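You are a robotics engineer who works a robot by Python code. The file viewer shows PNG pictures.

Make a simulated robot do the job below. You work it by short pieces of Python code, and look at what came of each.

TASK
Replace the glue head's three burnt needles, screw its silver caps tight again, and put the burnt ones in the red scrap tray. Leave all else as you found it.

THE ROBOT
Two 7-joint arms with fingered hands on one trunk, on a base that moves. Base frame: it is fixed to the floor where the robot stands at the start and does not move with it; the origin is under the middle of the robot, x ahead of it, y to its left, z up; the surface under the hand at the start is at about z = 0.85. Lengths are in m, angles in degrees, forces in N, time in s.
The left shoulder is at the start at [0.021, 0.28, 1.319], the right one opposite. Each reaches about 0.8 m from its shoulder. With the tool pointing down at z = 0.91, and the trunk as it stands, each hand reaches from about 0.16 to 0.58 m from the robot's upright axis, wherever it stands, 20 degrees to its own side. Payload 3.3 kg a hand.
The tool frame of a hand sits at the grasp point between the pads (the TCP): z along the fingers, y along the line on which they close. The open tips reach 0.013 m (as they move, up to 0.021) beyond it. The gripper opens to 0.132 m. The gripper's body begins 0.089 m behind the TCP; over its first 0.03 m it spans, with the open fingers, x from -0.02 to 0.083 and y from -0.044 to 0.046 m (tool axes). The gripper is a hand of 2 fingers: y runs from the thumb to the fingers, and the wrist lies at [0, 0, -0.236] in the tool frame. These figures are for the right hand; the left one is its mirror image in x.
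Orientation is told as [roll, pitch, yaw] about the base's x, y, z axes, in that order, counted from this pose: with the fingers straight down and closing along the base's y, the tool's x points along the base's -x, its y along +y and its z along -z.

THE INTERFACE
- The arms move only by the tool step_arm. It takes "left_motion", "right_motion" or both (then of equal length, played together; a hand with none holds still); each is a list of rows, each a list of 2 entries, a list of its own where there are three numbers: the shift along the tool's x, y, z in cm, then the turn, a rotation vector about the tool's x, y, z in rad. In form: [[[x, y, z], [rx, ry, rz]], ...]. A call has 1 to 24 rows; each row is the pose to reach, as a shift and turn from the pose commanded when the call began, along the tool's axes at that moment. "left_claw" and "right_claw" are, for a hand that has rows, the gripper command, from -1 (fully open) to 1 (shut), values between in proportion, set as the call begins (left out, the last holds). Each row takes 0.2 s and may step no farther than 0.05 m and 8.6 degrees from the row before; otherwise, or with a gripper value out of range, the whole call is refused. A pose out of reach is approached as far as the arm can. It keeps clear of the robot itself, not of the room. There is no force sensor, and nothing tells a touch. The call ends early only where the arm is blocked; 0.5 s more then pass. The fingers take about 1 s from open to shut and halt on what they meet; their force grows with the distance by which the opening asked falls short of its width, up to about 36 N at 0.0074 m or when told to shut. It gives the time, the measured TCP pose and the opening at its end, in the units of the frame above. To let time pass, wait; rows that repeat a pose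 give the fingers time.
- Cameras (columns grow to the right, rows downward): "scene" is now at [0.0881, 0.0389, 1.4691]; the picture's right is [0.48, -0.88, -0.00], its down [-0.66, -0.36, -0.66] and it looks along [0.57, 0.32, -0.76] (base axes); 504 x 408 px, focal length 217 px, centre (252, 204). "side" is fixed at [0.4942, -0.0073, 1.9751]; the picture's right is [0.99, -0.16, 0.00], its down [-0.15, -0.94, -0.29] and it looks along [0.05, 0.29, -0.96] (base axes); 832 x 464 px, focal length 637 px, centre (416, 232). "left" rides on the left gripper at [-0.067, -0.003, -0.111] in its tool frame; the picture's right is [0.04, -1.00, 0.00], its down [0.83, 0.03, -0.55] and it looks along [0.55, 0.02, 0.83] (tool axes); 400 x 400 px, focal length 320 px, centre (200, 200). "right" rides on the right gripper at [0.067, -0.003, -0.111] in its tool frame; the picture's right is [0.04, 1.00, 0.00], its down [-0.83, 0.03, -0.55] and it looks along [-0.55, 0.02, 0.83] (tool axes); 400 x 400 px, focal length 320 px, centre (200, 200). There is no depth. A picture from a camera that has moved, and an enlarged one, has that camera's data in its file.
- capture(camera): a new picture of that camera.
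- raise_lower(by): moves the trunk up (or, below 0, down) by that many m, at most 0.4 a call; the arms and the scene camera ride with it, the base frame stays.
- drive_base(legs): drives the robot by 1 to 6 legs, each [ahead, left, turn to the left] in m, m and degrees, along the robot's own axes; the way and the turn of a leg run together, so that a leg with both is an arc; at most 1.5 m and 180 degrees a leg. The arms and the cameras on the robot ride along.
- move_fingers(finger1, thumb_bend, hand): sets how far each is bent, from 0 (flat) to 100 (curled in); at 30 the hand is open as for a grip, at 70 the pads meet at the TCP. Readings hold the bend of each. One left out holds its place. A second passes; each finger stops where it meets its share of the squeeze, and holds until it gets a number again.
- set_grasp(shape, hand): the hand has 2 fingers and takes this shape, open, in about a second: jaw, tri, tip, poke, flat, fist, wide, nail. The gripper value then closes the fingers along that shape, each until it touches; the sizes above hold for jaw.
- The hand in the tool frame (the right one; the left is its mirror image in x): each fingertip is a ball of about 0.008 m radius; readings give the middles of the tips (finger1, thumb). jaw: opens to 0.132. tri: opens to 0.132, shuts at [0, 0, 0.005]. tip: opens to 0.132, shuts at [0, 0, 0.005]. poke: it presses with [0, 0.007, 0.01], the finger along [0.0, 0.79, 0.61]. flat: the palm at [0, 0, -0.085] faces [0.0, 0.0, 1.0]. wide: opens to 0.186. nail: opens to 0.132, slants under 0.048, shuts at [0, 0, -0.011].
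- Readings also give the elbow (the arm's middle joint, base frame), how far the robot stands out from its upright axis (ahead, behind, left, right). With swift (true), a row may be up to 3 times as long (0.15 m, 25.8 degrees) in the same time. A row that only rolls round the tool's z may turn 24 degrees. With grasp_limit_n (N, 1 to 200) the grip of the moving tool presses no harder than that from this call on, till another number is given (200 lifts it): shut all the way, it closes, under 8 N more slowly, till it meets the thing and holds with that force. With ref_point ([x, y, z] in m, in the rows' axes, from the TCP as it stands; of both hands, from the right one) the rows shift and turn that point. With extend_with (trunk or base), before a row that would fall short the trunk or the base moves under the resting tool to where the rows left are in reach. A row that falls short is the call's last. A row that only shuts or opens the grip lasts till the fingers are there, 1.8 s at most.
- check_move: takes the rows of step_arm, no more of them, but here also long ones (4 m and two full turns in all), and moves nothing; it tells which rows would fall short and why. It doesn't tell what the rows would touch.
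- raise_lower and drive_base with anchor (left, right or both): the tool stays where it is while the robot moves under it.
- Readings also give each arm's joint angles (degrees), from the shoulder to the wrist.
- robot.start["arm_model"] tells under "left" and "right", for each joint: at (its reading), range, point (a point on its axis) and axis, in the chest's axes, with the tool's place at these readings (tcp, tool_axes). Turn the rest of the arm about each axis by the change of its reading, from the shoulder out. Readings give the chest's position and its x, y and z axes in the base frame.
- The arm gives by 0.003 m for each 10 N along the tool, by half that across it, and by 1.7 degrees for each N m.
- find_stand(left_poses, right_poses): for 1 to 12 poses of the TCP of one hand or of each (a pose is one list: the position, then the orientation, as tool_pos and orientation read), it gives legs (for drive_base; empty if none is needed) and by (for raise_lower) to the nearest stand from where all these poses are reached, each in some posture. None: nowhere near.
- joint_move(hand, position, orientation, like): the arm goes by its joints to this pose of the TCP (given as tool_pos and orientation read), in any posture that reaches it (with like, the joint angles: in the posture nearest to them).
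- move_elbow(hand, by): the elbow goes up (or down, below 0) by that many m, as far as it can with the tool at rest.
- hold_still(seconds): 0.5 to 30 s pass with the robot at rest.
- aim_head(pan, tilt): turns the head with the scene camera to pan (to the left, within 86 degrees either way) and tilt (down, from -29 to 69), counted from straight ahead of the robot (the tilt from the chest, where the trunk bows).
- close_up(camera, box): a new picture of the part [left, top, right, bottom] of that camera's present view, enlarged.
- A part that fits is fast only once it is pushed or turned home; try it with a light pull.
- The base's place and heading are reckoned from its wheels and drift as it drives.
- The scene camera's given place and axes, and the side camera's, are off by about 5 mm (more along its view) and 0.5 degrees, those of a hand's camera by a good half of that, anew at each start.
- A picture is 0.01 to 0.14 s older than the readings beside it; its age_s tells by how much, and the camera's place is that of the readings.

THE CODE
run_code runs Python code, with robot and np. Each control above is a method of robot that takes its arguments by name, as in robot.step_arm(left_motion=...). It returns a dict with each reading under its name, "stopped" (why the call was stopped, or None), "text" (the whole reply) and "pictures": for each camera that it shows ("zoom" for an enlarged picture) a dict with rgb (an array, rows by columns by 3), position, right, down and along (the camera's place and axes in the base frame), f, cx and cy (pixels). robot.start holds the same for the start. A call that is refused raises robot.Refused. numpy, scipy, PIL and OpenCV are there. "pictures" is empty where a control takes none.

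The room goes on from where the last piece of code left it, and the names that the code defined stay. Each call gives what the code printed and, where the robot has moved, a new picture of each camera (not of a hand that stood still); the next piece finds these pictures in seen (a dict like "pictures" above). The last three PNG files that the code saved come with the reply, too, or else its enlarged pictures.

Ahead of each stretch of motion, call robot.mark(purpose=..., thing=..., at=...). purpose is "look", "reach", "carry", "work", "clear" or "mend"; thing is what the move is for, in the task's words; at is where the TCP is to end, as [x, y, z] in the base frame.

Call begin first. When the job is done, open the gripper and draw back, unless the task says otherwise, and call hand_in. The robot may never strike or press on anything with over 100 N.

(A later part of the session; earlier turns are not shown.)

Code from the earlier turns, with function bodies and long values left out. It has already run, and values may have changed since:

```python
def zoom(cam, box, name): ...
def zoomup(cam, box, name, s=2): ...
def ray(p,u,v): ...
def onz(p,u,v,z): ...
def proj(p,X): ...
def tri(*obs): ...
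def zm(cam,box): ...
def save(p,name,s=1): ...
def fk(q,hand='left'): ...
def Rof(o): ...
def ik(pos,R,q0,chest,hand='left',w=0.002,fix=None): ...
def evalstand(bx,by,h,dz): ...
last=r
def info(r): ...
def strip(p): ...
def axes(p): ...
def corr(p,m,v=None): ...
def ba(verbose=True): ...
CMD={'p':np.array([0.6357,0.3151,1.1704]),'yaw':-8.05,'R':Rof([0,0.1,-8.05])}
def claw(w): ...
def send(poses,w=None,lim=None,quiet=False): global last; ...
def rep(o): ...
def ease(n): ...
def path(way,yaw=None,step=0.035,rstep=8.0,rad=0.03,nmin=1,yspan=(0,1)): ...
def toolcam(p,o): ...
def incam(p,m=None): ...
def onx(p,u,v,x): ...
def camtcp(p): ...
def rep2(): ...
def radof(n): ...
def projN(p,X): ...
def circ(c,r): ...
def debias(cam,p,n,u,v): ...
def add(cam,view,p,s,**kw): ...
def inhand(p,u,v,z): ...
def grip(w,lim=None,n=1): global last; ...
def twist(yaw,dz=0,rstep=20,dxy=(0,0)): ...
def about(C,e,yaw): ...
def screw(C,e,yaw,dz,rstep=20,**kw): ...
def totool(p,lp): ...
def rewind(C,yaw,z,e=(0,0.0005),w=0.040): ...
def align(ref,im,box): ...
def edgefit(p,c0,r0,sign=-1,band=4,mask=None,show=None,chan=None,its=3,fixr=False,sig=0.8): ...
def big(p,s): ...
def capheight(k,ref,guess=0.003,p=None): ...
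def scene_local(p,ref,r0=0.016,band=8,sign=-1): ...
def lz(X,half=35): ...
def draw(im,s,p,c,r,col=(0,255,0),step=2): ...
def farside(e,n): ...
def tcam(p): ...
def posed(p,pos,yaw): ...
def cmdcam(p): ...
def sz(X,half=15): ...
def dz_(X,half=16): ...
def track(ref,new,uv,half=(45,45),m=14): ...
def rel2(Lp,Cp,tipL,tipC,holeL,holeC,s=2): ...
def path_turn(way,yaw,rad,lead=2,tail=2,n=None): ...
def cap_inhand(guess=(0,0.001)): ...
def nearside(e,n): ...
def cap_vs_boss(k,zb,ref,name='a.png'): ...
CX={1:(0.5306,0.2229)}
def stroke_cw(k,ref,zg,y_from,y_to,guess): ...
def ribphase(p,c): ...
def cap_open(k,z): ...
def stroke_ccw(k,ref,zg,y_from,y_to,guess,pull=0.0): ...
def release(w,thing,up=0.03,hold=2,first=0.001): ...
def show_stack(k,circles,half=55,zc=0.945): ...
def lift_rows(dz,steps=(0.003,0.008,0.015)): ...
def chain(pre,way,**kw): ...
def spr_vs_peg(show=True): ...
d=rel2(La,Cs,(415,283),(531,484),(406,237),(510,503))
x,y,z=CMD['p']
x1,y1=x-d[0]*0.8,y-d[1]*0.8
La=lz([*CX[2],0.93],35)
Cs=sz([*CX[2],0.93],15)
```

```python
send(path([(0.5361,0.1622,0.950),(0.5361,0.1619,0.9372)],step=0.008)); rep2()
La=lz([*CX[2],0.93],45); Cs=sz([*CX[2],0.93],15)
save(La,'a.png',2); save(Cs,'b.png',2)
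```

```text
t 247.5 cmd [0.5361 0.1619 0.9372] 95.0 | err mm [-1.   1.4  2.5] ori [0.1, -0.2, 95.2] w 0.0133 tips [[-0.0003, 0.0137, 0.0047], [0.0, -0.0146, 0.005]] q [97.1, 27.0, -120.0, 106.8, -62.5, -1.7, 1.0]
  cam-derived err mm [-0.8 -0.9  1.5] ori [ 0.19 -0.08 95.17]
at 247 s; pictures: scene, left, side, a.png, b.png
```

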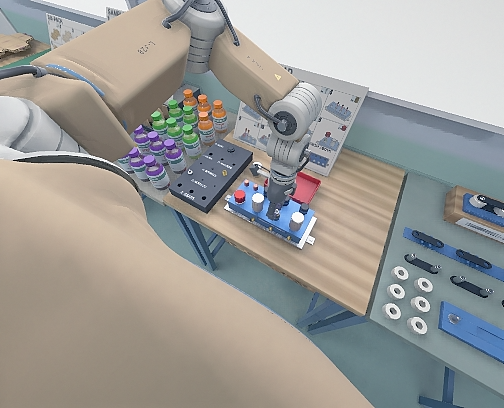

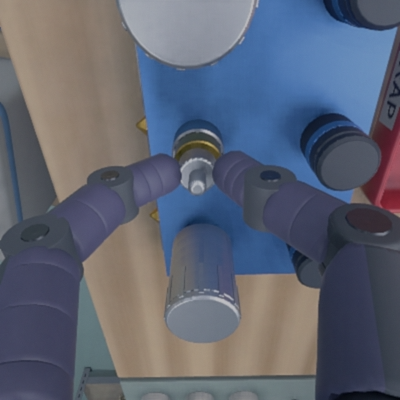

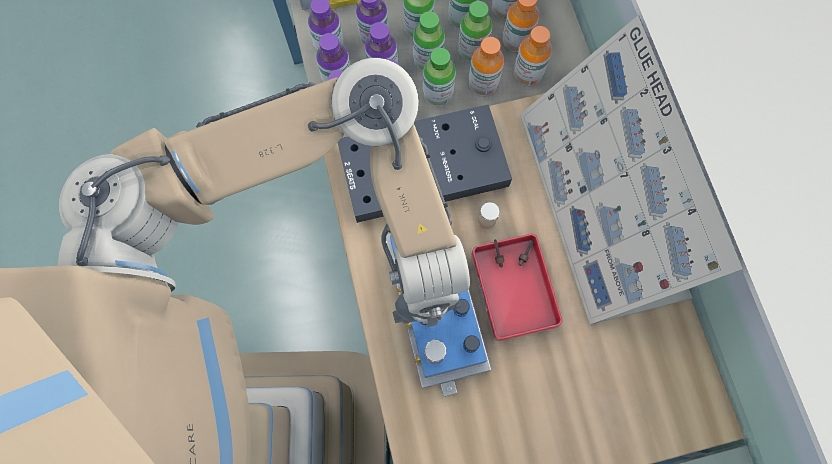

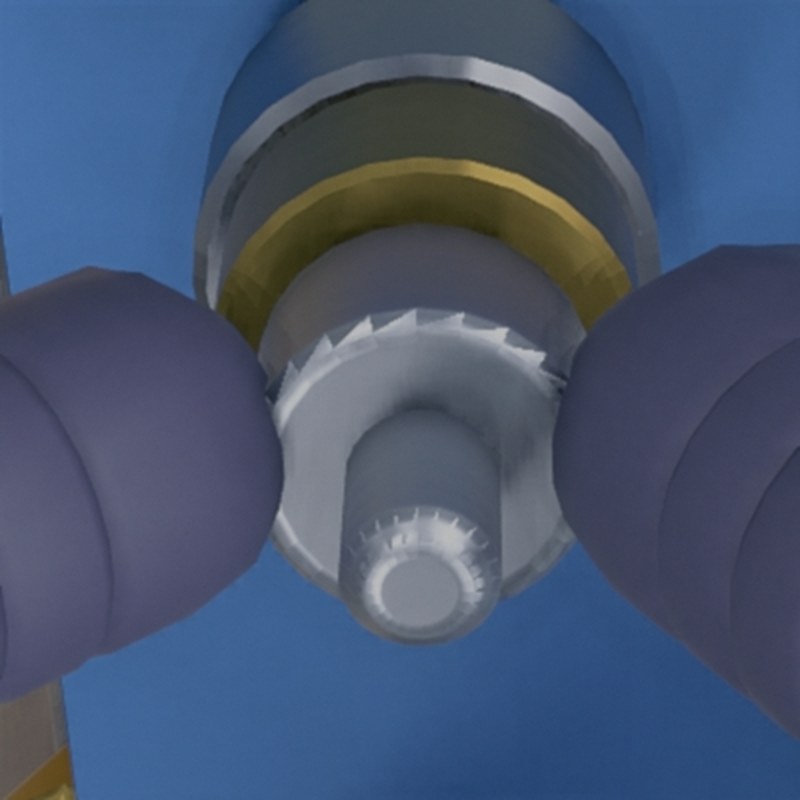

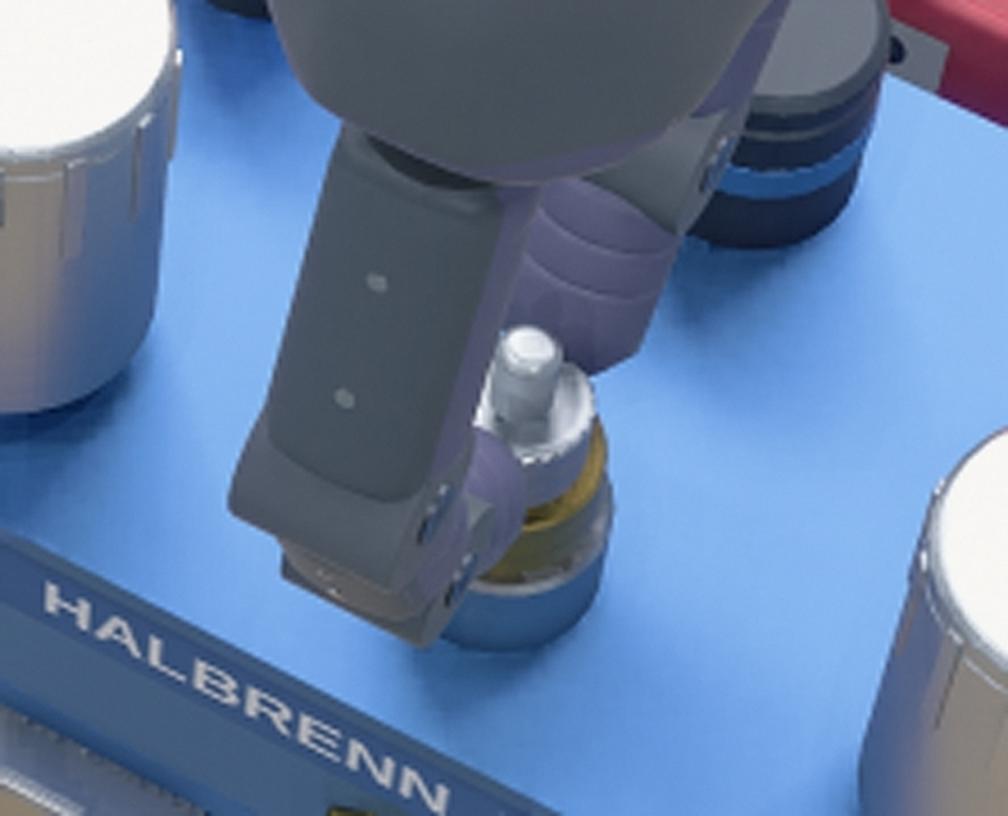

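```python
robot.mark(purpose="clear", thing="new needle in the second seat", at=[0.536,0.162,0.96])
p0=CMD['p'].copy()
send([(p0+[0,0,0.0005],95),(p0+[0,0,0.001],95),(p0+[0,0,0.006],95),(p0+[0,0,0.018],95)],w=0.027)
La2=lz([*CX[2],0.935],45); save(La2,'a.png',2)
robot.mark(purpose="reach", thing="second spring on its peg", at=[0.584,0.4003,0.9056])
send(path([(0.536,0.162,0.998),(0.584,0.4003,0.998),(0.584,0.4003,0.9075)],rad=[0.025,0.05])); rep2()
La=lz([0.584,0.40,0.90],45); im=big(La,2)
draw(im,2,La,[*CMD['p'][:2],0.906],0.0068)
save(im,'b.png')
print(spr_vs_peg(False))
```

```text
t 249.3 cmd [0.5361 0.1619 0.9552] 95 | err mm [-1.5  0.7  2.5] ori [0.1, -0.1, 95.3] w 0.0282 tips [[-0.0005, 0.0216, 0.0054], [0.0001, -0.0214, 0.0041]] q [99.5, 27.6, -118.8, 108.9, -64.3, -0.1, 2.4]
t 253.0 cmd [0.584  0.4003 0.9075] 95.0 | err mm [0.  0.  1.8] ori [0.1, -0.1, 95.2] w 0.0282 tips [[-0.0005, 0.0216, 0.0054], [0.0001, -0.0214, 0.0041]] q [93.4, 57.5, -123.1, 86.0, -59.6, 3.7, -47.9]
  cam-derived err mm [-0.3 -1.2  1.2] ori [ 0.15  0.02 95.2 ]
spring - peg [ 1.01 -0.58 10.11] 0.01 0.91 0.93 72 [-0.  0.  0.]
[ 0.001  -0.0006  0.0101]
at 253 s; pictures: scene, left, side, a.png, b.png
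```

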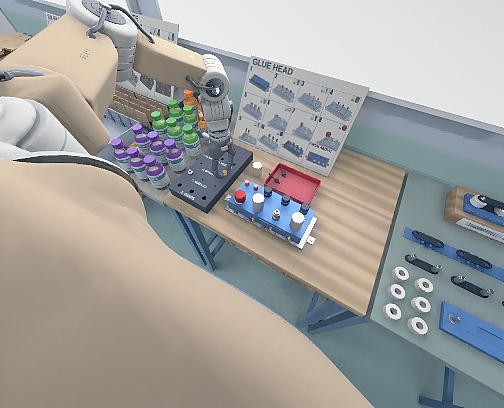

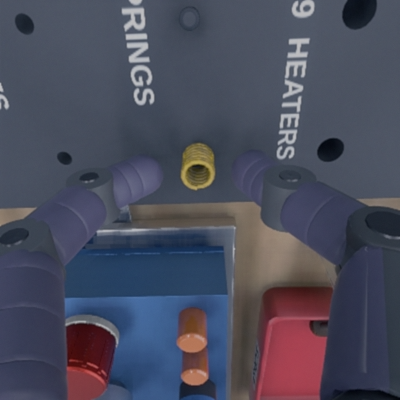

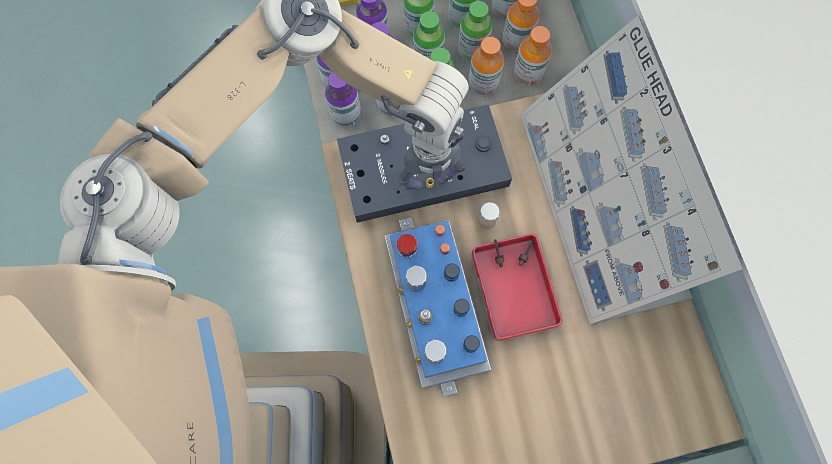

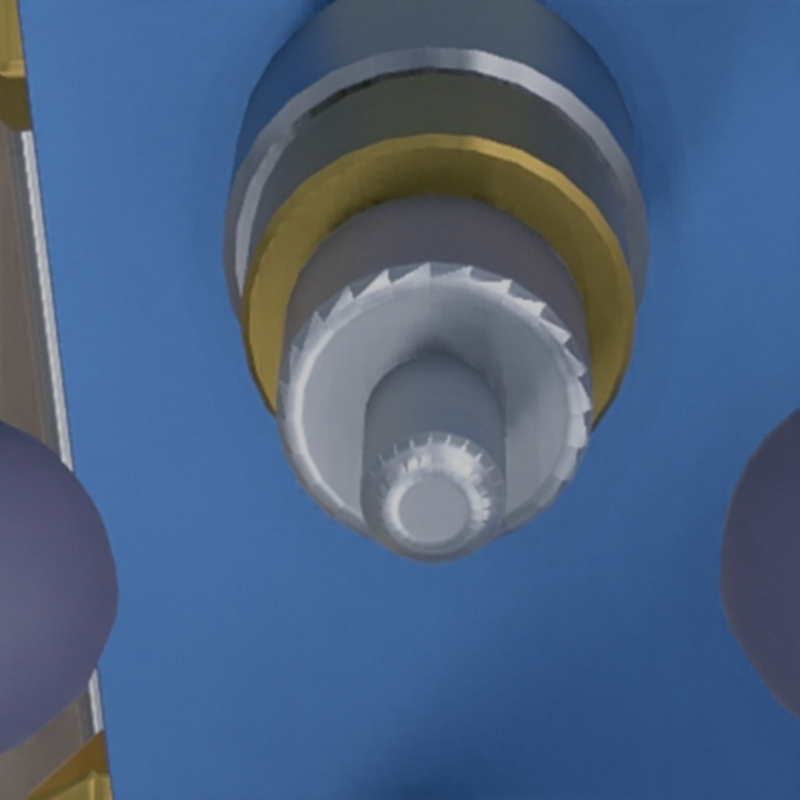

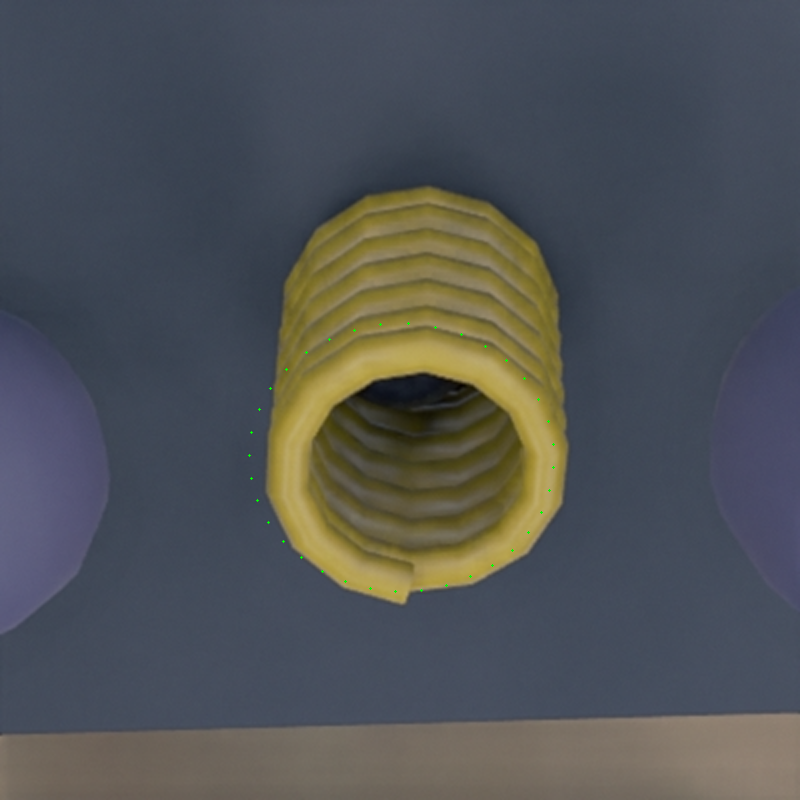

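```python
pp=np.array([0.5842,0.4003,0.9056])
send([(pp,95)]*4,w=0,lim=6)
Lg=tcam(zm('left',[155,125,245,215])); save(Lg,'c.png',2)
assert last['left_width']>0.009, last['left_width']
robot.mark(purpose="carry", thing="second spring onto the new needle", at=[0.5358,0.1617,0.9515])
send(chain(lift_rows(0.02),[(0.5842,0.4003,1.0),(0.5358,0.1615,1.0),(0.5358,0.1615,0.967)],rad=[0.05,0.025])); rep2()
La=lz([*CX[2],0.95],45); Cs=sz([*CX[2],0.95],15)
save(La,'a.png',2); save(Cs,'b.png',2)
```

```text
t 254.3 cmd [0.5842 0.4003 0.9056] 95 | err mm [-0.6  0.3  1.1] ori [0.2, -0.1, 95.2] w 0.0117 tips [[0.0001, 0.0124, 0.0037], [0.0005, -0.0136, 0.0037]] q [93.1, 57.5, -123.2, 85.8, -59.4, 3.6, -48.0]
t 258.5 cmd [0.5358 0.1615 0.967 ] 95.0 | err mm [-0.2  0.1  2.2] ori [0.1, -0.2, 95.2] w 0.0114 tips [[0.0001, 0.0124, 0.0037], [-0.0004, -0.0132, 0.0036]] q [98.0, 28.9, -114.0, 109.1, -68.7, -0.1, 1.9]
  cam-derived err mm [-1.4 -1.7  1.2] ori [ 0.23 -0.09 95.17]
at 259 s; pictures: scene, left, side, c.png, a.png, b.png
```

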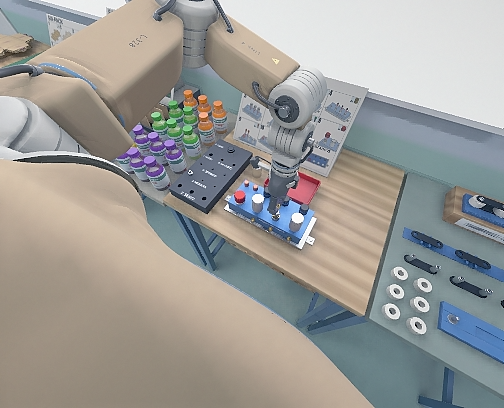

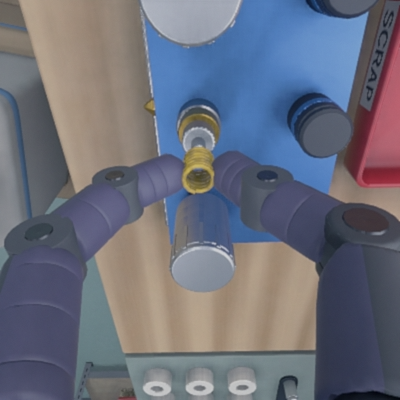

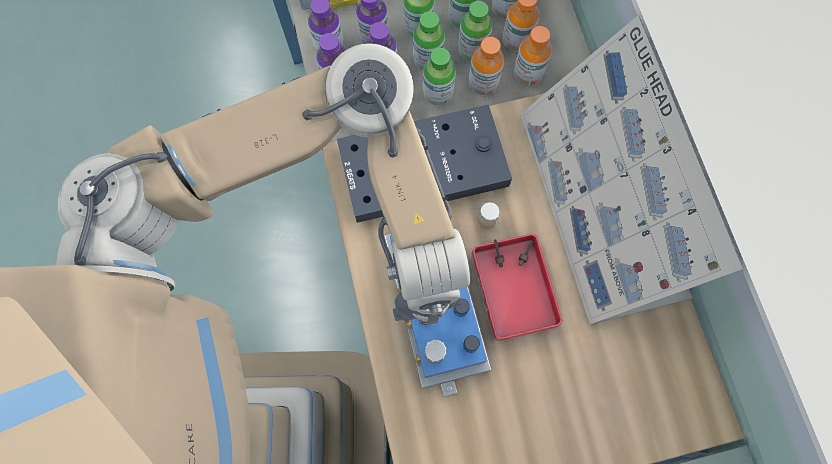

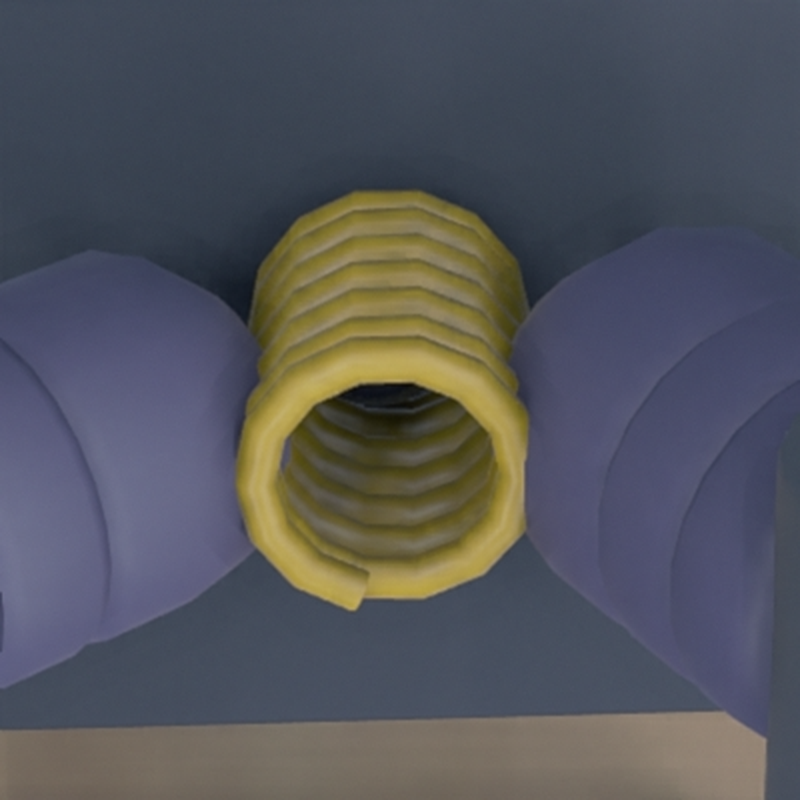

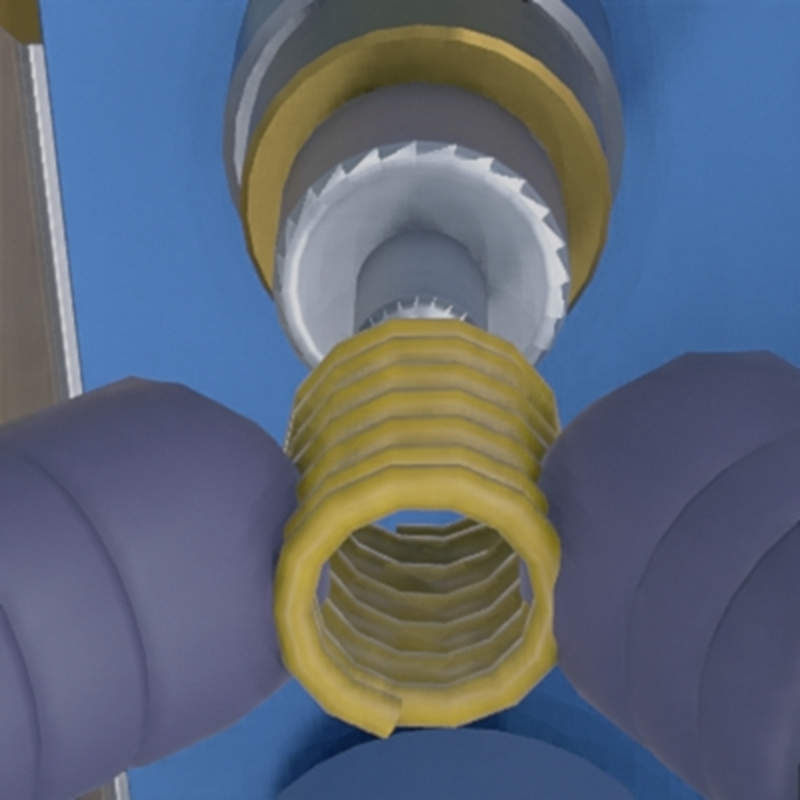

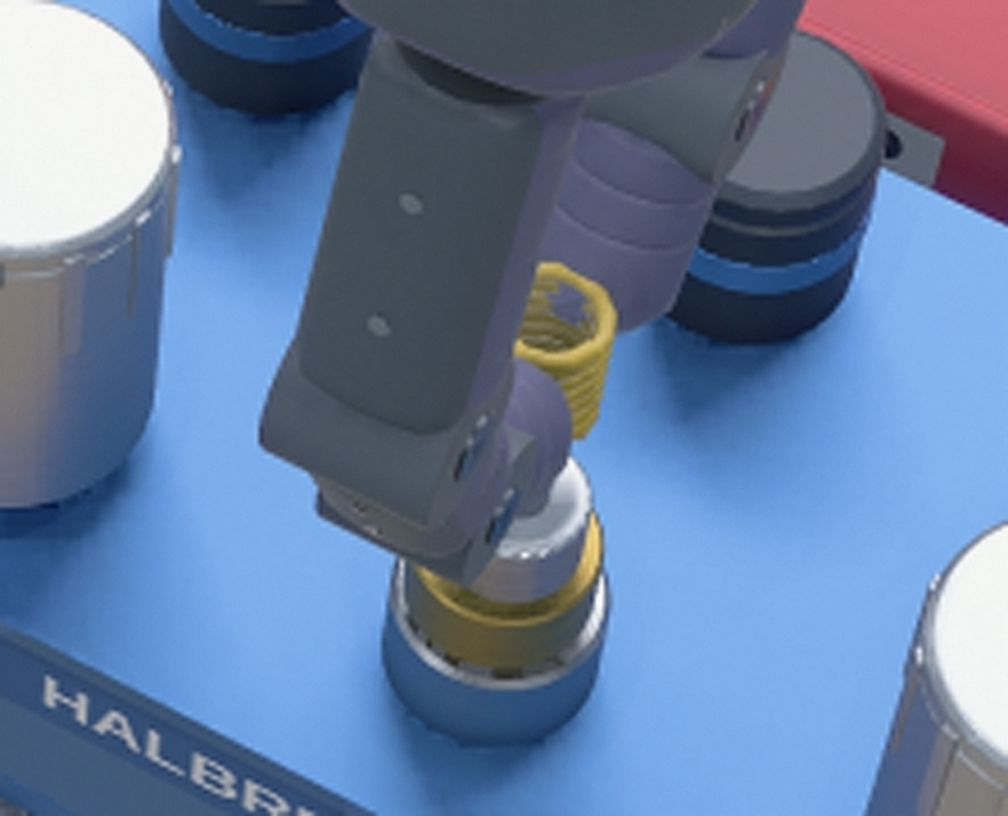

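```python
def spr_over_pin(La,k,zoff=0.0012):
    im=big(La,2); z=CMD['p'][2]
    cc,rc,nc=edgefit(La,[*CX[k],0.9371-zoff-0.0005],0.0075,sign=0,band=14,mask=lambda e,n:np.abs(n[:,0])>0.6,show=(im,2),its=4)
    cs,rs,ns=edgefit(La,[*CX[k],0.9266-zoff],0.0098,sign=-1,band=14,mask=lambda e,n:n[:,1]<0.1,show=(im,2),its=4,chan=[0.5,0.5,-1])
    ct,rt,nt=edgefit(La,[*CMD['p'][:2],z+0.0005],0.0065,sign=-1,band=14,mask=lambda e,n:n[:,1]>-0.1,show=(im,2),its=4,chan=[0.5,0.5,-1])
    cb,rb,nb=edgefit(La,[*ct[:2],z-0.0135],0.0065,sign=-1,band=14,mask=lambda e,n:n[:,1]<-0.3,show=(im,2),its=4,chan=[0.5,0.5,-1],fixr=True)
    print('collar',np.round(cc*1000,2),round(rc*1000,2),nc,'seat',np.round(cs*1000,2),round(rs*1000,2),ns)
    print('top',np.round(ct*1000,2),round(rt*1000,2),nt,'bottom',np.round(cb*1000,2),nb)
    return im
im=spr_over_pin(La,2); save(im,'a.png')
```

```text
collar [536.75 161.5  935.4 ] 7.55 20 seat [536.85 161.82 925.4 ] 10.42 36
top [536.56 159.57 967.5 ] 6.24 18 bottom [536.25 159.26 953.5 ] 8
at 259 s; pictures: a.png
```

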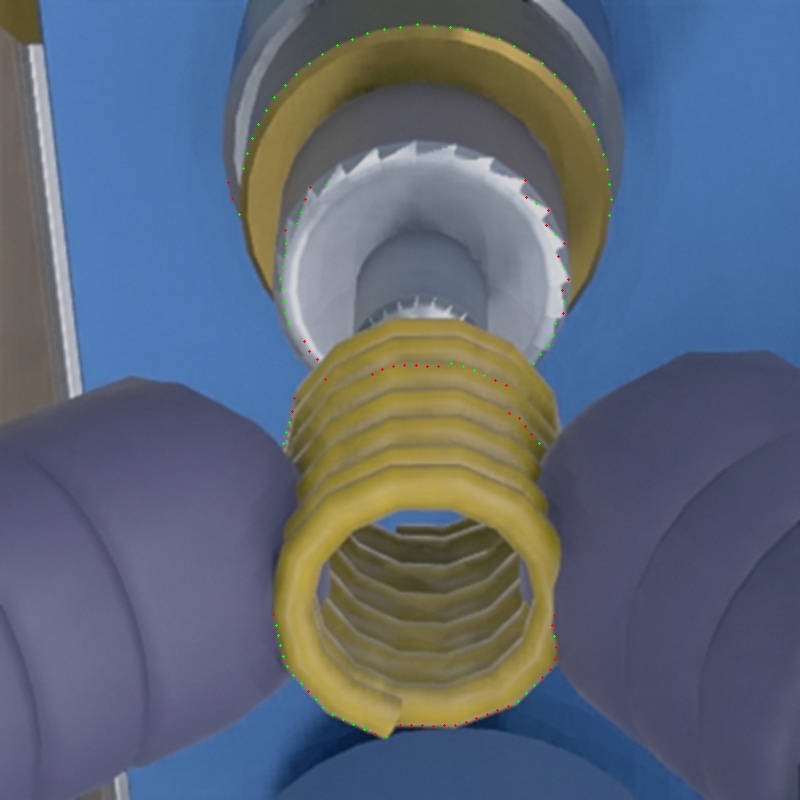

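```python
Cs['posed']=True
# top ring centre, collar centre in both views (2x pixels)
d=rel2(La,Cs,(417,594),(556,313),(423,286),(531,506))
t,e=tri((La,417/2,594/2),(Cs,556/2,313/2)); print(t,e)
for zb in (0.0135,0.0145,0.0155):
    X=onz(La,423/2,318/2,t[2]-zb); print(zb,X-[0,0.0063,0])
im=big(Cs,2)
h,_=tri((La,423/2,286/2),(Cs,531/2,506/2))
draw(im,2,Cs,h,0.0075); draw(im,2,Cs,t,0.0063); draw(im,2,Cs,[h[0],h[1],t[2]-0.0145],0.0063,col=(255,0,0)); draw(im,2,Cs,[h[0],h[1],0.9266],0.0102,col=(255,0,0))
save(im,'a.png')
```

```text
hole [0.5368 0.1599 0.9321] tip-hole mm [-0.14  1.28 36.27] [0.07 0.27]
[0.5367 0.1612 0.9684] [0.0002731274205577911, 0.000273127420557773]
0.0135 [0.5364 0.1621 0.9549]
0.0145 [0.5365 0.1616 0.9539]
0.0155 [0.5365 0.1612 0.9529]
at 259 s; pictures: a.png
```

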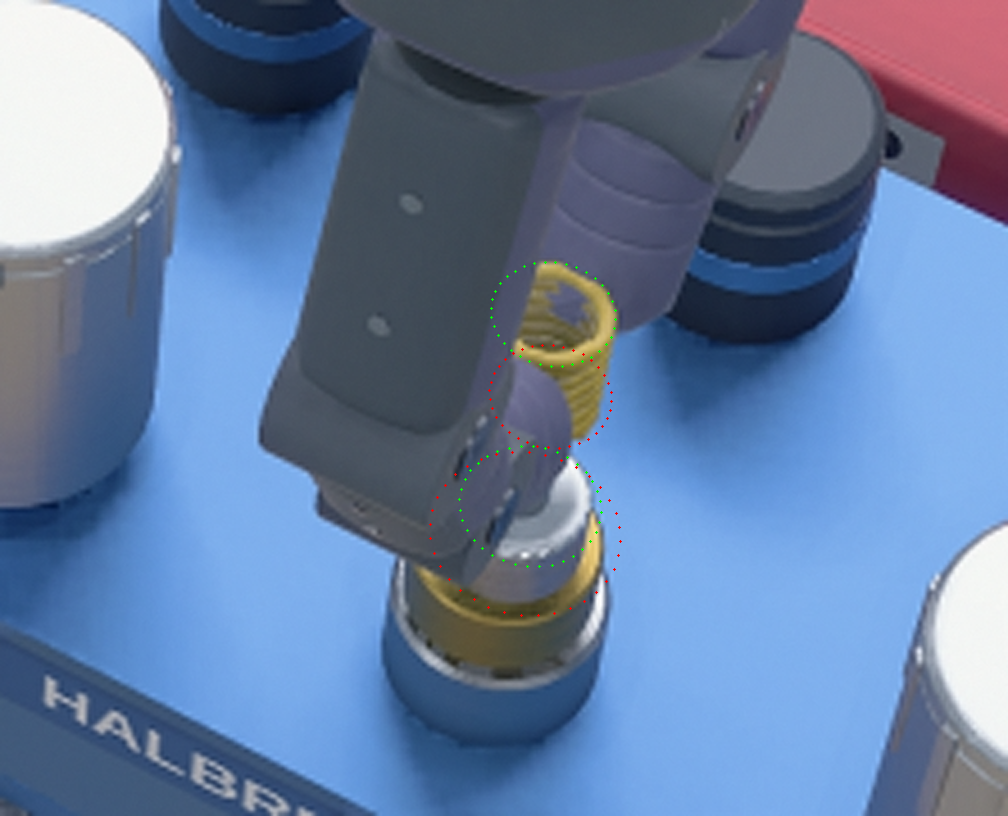

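```python
d=rel2(La,Cs,(417,594),(554,314),(423,283),(521,496))
t,e=tri((La,417/2,594/2),(Cs,554/2,314/2)); print(t,e)
h,_=tri((La,423/2,283/2),(Cs,521/2,496/2))
im=big(Cs,2)
draw(im,2,Cs,h,0.0075); draw(im,2,Cs,t,0.0063); draw(im,2,Cs,[h[0],h[1],t[2]-0.0145],0.0063,col=(255,0,0)); draw(im,2,Cs,h-[0,0,0.0105],0.0102,col=(255,0,0))
save(im,'a.png')
im=big(La,2)
draw(im,2,La,h,0.0075); draw(im,2,La,t,0.0063); draw(im,2,La,[h[0],h[1],t[2]-0.0145],0.0063,col=(255,0,0)); draw(im,2,La,h-[0,0,0.0105],0.0102,col=(255,0,0))
save(im,'b.png')
```

```text
hole [0.5366 0.161  0.9337] tip-hole mm [-0.01  0.32 34.71] [0.18 0.16]
[0.5366 0.1613 0.9684] [0.00016053829270653251, 0.00016053829270669574]
at 259 s; pictures: a.png, b.png
```

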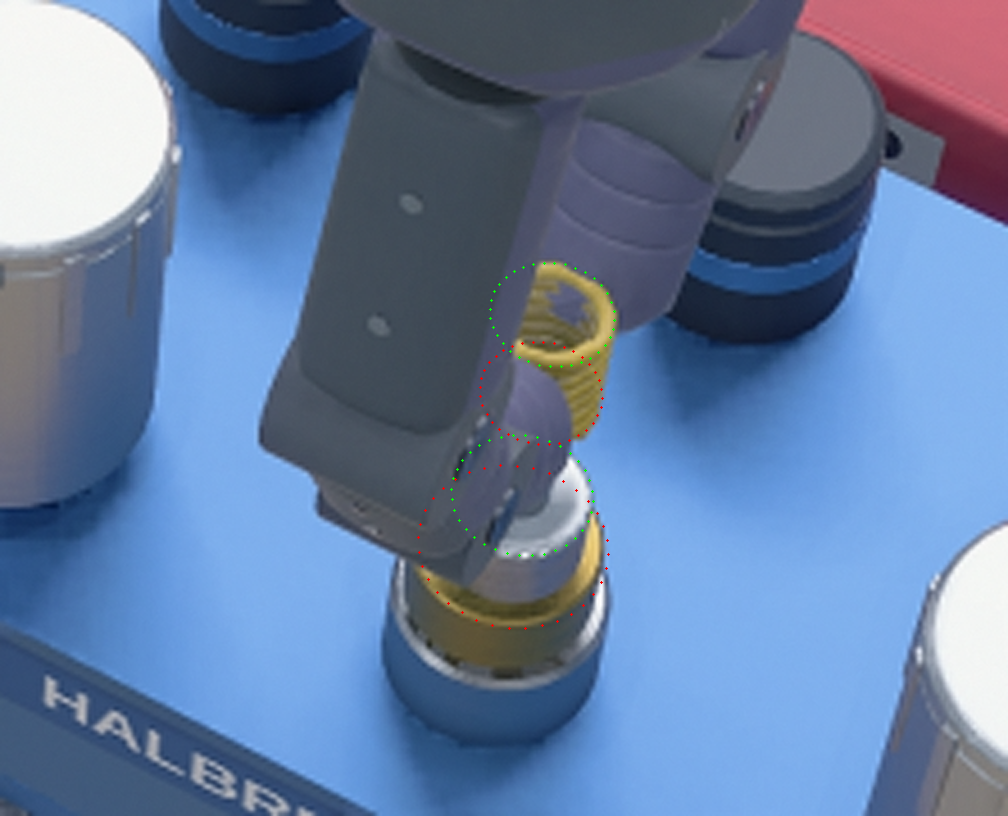

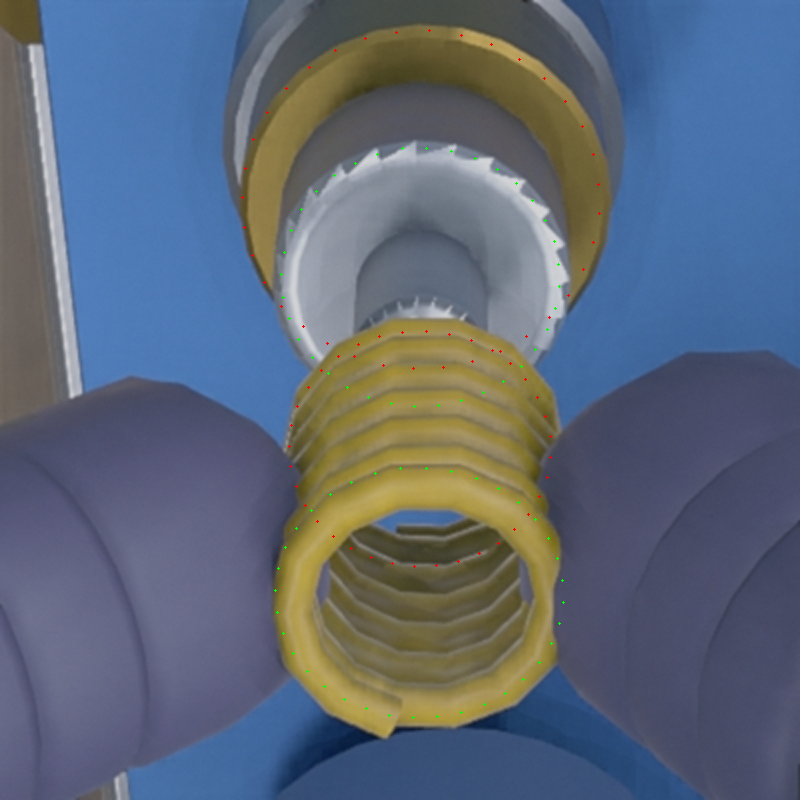

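```python
send(path([(0.5358,0.1614,0.9497)],step=0.006)); rep2()
La=lz([*CX[2],0.94],45); Cs=sz([*CX[2],0.94],15)
save(La,'a.png',2); save(Cs,'b.png',2)
```

```text
t 259.8 cmd [0.5358 0.1614 0.9497] 95.0 | err mm [-1.1 -0.3  1.2] ori [0.1, -0.2, 95.2] w 0.0113 tips [[0.0001, 0.0124, 0.0037], [-0.0004, -0.0132, 0.0036]] q [95.5, 28.5, -114.9, 107.5, -67.3, -2.2, 0.7]
  cam-derived err mm [-1.5 -1.4  1.7] ori [ 0.07  0.03 95.18]
at 260 s; pictures: scene, left, side, a.png, b.png
```

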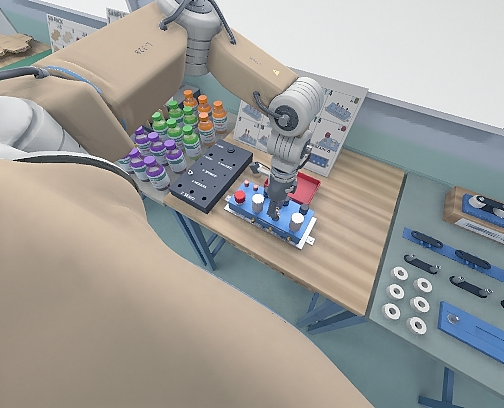

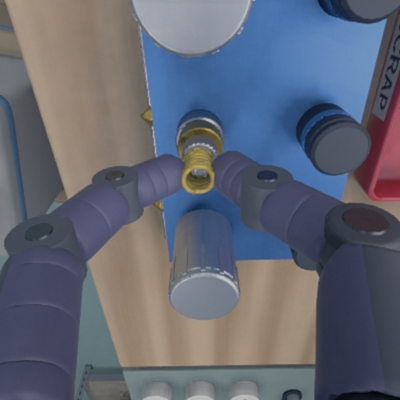

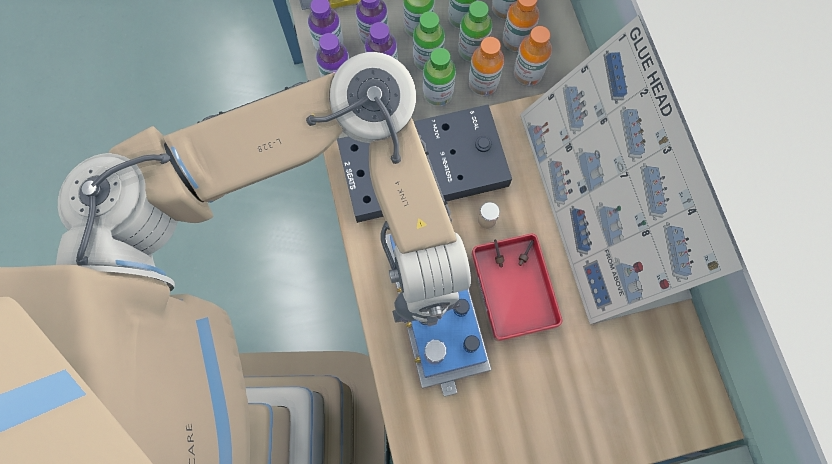

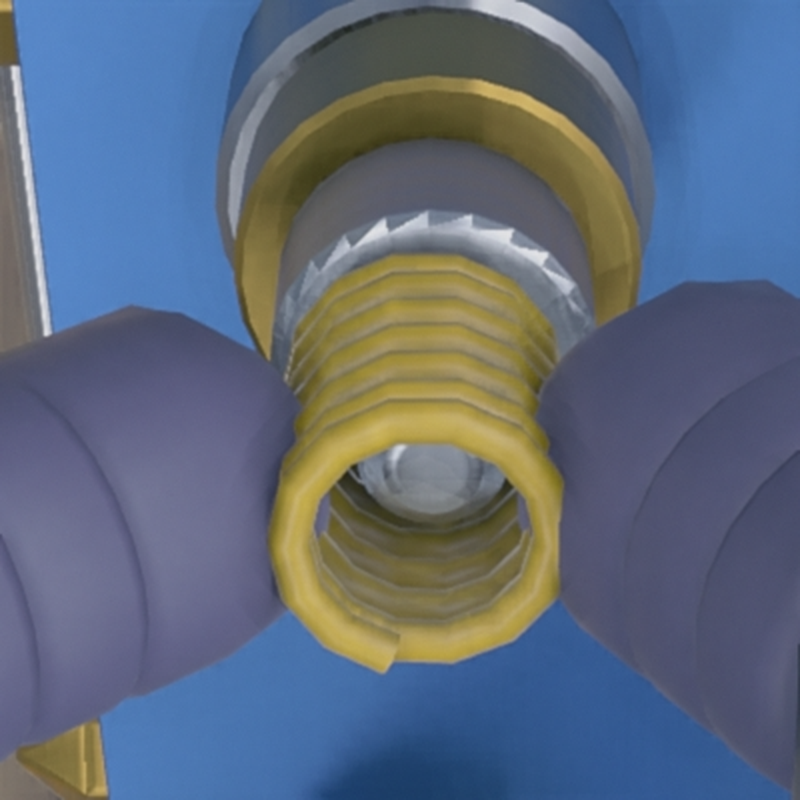

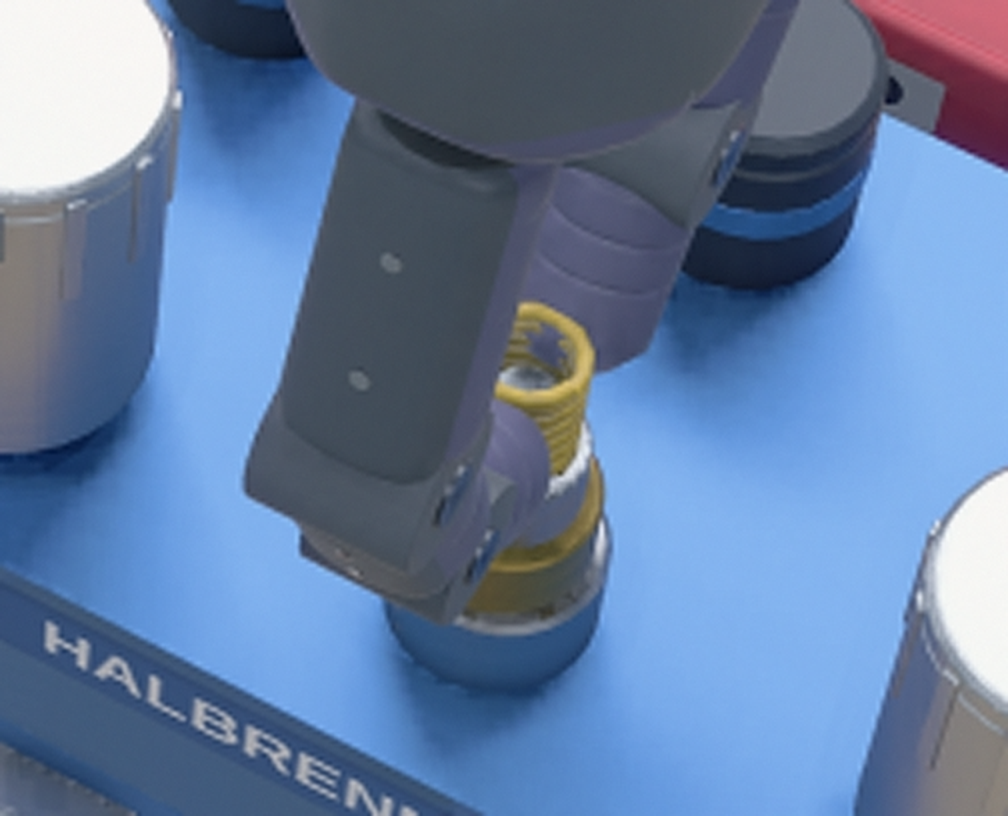

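```python
robot.mark(purpose="clear", thing="second spring on the new needle", at=[0.5358,0.1614,0.97])
p0=CMD['p'].copy()
send([(p0+[0,0,0.0005],95),(p0+[0,0,0.001],95),(p0+[0,0,0.007],95),(p0+[0,0,0.019],95)],w=0.046)
La2=lz([*CX[2],0.94],45); save(La2,'b.png',2)
robot.mark(purpose="reach", thing="second silver cap on the table", at=[0.680,0.3306,0.8955])
pp=path_turn([(0.5358,0.1614,1.0),(0.680,0.3306,1.0),(0.680,0.3306,0.8955)],258,[0.025,0.05],lead=2,tail=1)
print(len(pp))
for p,y in pp: print(np.round(p,4),round(y,1))
```

```text
t 261.8 cmd [0.5358 0.1614 0.9687] 95 | err mm [-1.8  0.3  0. ] ori [0.1, -0.1, 95.2] w 0.0464 tips [[0.0003, 0.0315, 0.004], [0.0002, -0.0307, 0.0038]] q [97.8, 29.1, -113.6, 109.3, -69.0, -0.4, 2.0]
23
[0.5359 0.1615 0.9766] 95.0
[0.5368 0.1626 0.9859] 95.0
[0.5407 0.1672 0.9949] 103.2
[0.548  0.1758 0.9995] 111.3
[0.5569 0.1861 1.    ] 119.4
[0.5665 0.1974 1.    ] 127.6
[0.5768 0.2095 1.    ] 135.8
[0.5877 0.2223 1.    ] 143.9
[0.599  0.2356 1.    ] 152.0
[0.6107 0.2493 1.    ] 160.2
[0.6226 0.2632 1.    ] 168.4
[0.6345 0.2773 1.    ] 176.5
[0.6464 0.2912 1.    ] 184.6
[0.658  0.3048 0.9984] 192.8
[0.6684 0.317  0.9917] 201.0
[0.6758 0.3256 0.9796] 209.1
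[0.6791 0.3296 0.9646] 217.2
[0.68   0.3306 0.9498] 225.4
[0.68   0.3306 0.9362] 233.6
[0.68   0.3306 0.9238] 241.7
[0.68   0.3306 0.9129] 249.8
[0.68   0.3306 0.9034] 258.0
[0.68   0.3306 0.8955] 258.0
at 262 s; pictures: scene, left, side, b.png
```

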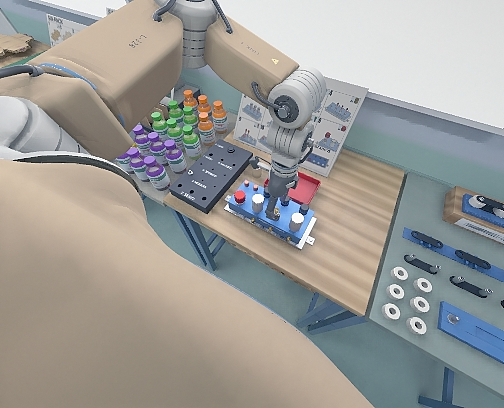

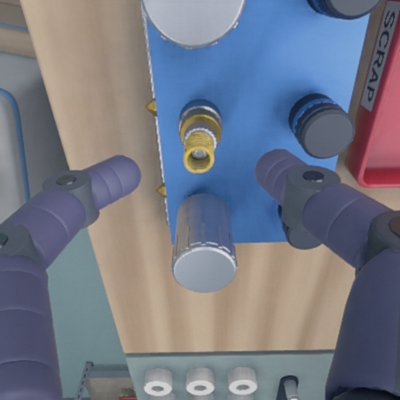

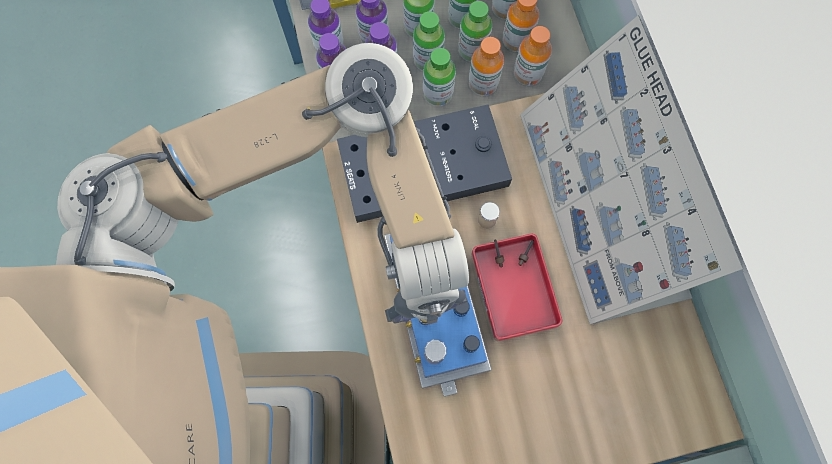

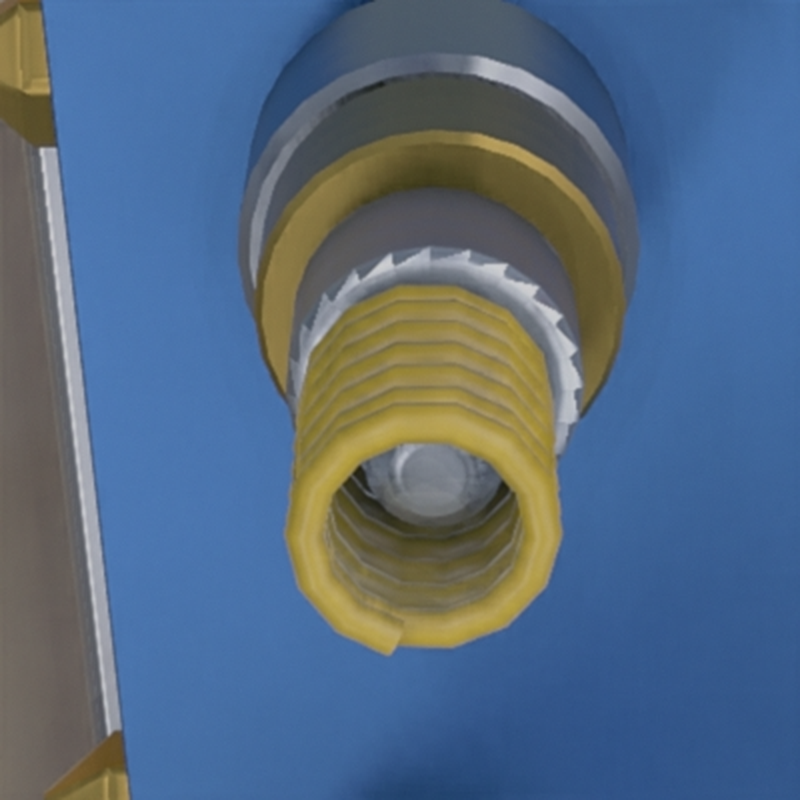

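```python
S=dz_([0.68,0.33,0.9],16); c,r_,n=edgefit(S,[0.68,0.33,0.9015],0.016,band=25,its=5); print('side: cap',c,r_,n)
assert np.linalg.norm(c[:2]-[0.68,0.33])<0.004
send(pp); rep2()
La=cmdcam(zm('left',[100,80,300,280])); im=big(La,2)
c,r_,n=edgefit(La,[0.68,0.33,0.9015],0.016,band=12,mask=farside,show=(im,2),its=4); print('cap at',c,round(r_*1000,2),n,'rel',np.round((c-CMD['p'])*1000,2))
save(im,'a.png')
```

```text
side: cap [0.6792 0.3299 0.9015] 0.0160302920090453 71
t 267.6 cmd [0.68   0.3306 0.8955] 258.0 | err mm [-0.2  0.3  2.7] ori [-0.1, 0.2, -101.8] w 0.0464 tips [[0.0003, 0.0315, 0.004], [0.0002, -0.0307, 0.0038]] q [79.7, 30.9, -104.0, 41.7, -70.1, 7.9, 99.4]
  cam-derived err mm [-0.4 -0.5  1. ] ori [  -0.11    0.15 -101.81]
cap at [0.679  0.3307 0.9015] 15.83 45 rel [-1.04  0.14  6.  ]
at 268 s; pictures: scene, left, side, a.png
```

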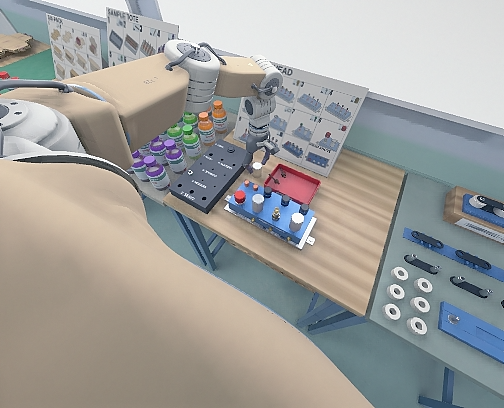

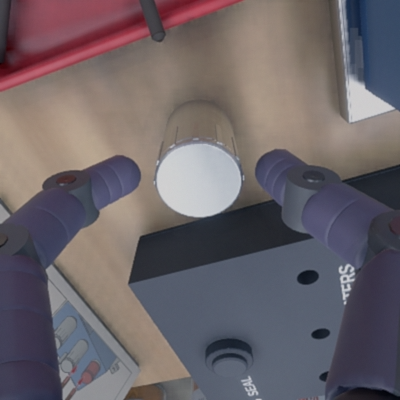

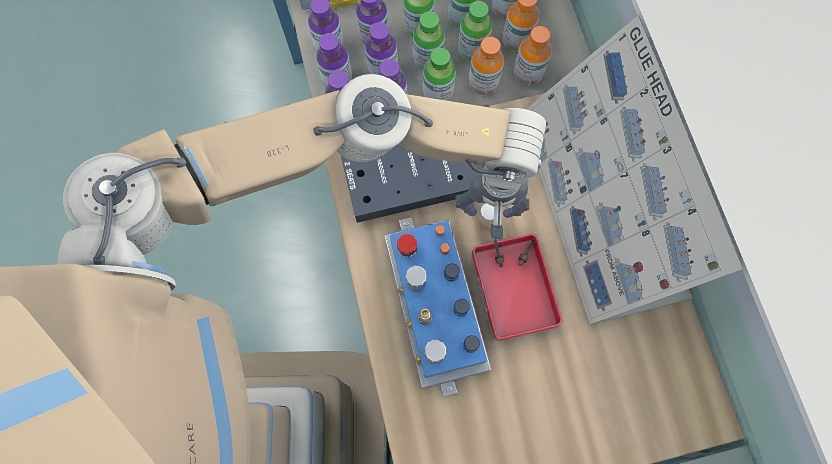

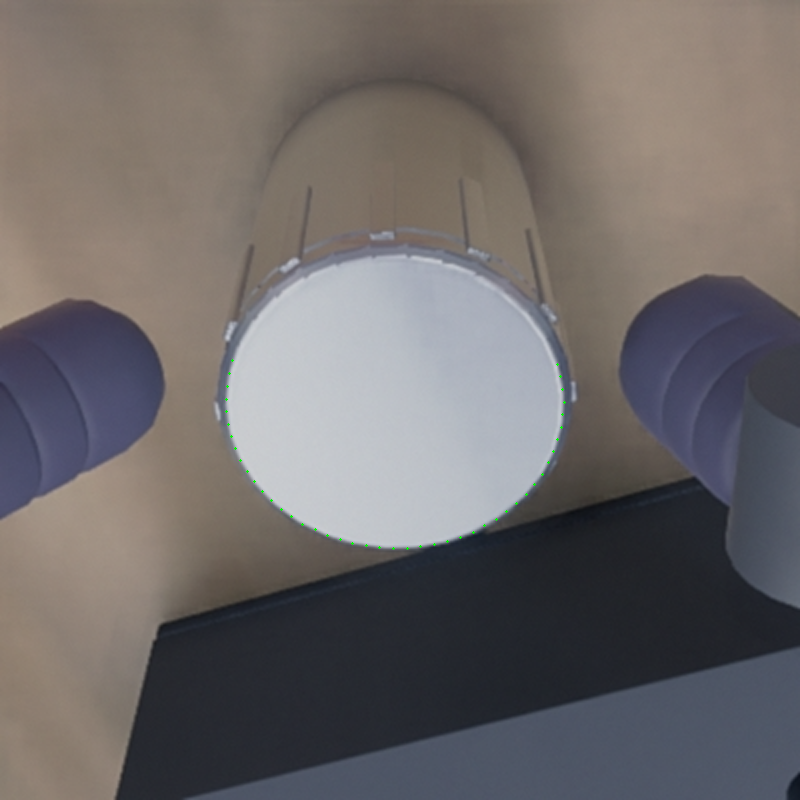

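```python
grip(0,lim=200)
c,im,p_=cap_inhand(); save(im,'c.png')
assert 0.028<last['left_width']<0.036
T2=about(CX[2],c[:2],258); print(T2)
robot.mark(purpose="carry", thing="second silver cap onto its boss", at=[float(T2[0]),float(T2[1]),0.9575])
send(chain(lift_rows(0.02),[(0.680,0.3306,1.03),(*T2,1.03),(*T2,1.006)],rad=[0.05,0.02])); rep2()
c,im,p_=cap_inhand()
La=lz([*CX[2],0.95],60); Cs=sz([*CX[2],0.97],22); save(La,'a.png',2); save(Cs,'b.png',2)
```

```text
t 269.1 cmd [0.68   0.3306 0.8955] 258.0 | err mm [-0.2  0.1  2.4] ori [-0.1, 0.0, -101.9] w 0.0298 tips [[-0.0001, 0.0208, 0.0035], [-0.0001, -0.0212, 0.0031]] q [79.7, 30.9, -104.0, 41.6, -70.0, 7.9, 99.3]
  cap in hand [ 0.7  -0.51 -6.  ] r 15.93 39 by radius [ 1.   -0.49 -5.52]
[0.536  0.1606]
t 273.4 cmd [0.536  0.1606 1.006 ] 258.0 | err mm [-1.4 -0.5  1.1] ori [-0.1, 0.2, -101.8] w 0.0296 tips [[0.0003, 0.0201, 0.0037], [-0.0001, -0.0212, 0.0031]] q [105.4, 29.0, -114.4, 112.5, -69.6, 5.8, 167.8]
  cam-derived err mm [-0.7 -0.8 -1.1] ori [  -0.03    0.14 -101.85]
  cap in hand [ 0.5 -0.3 -6. ] r 15.98 40 by radius [ 0.56 -0.29 -5.89]
at 273 s; pictures: scene, left, side, c.png, a.png, b.png
```

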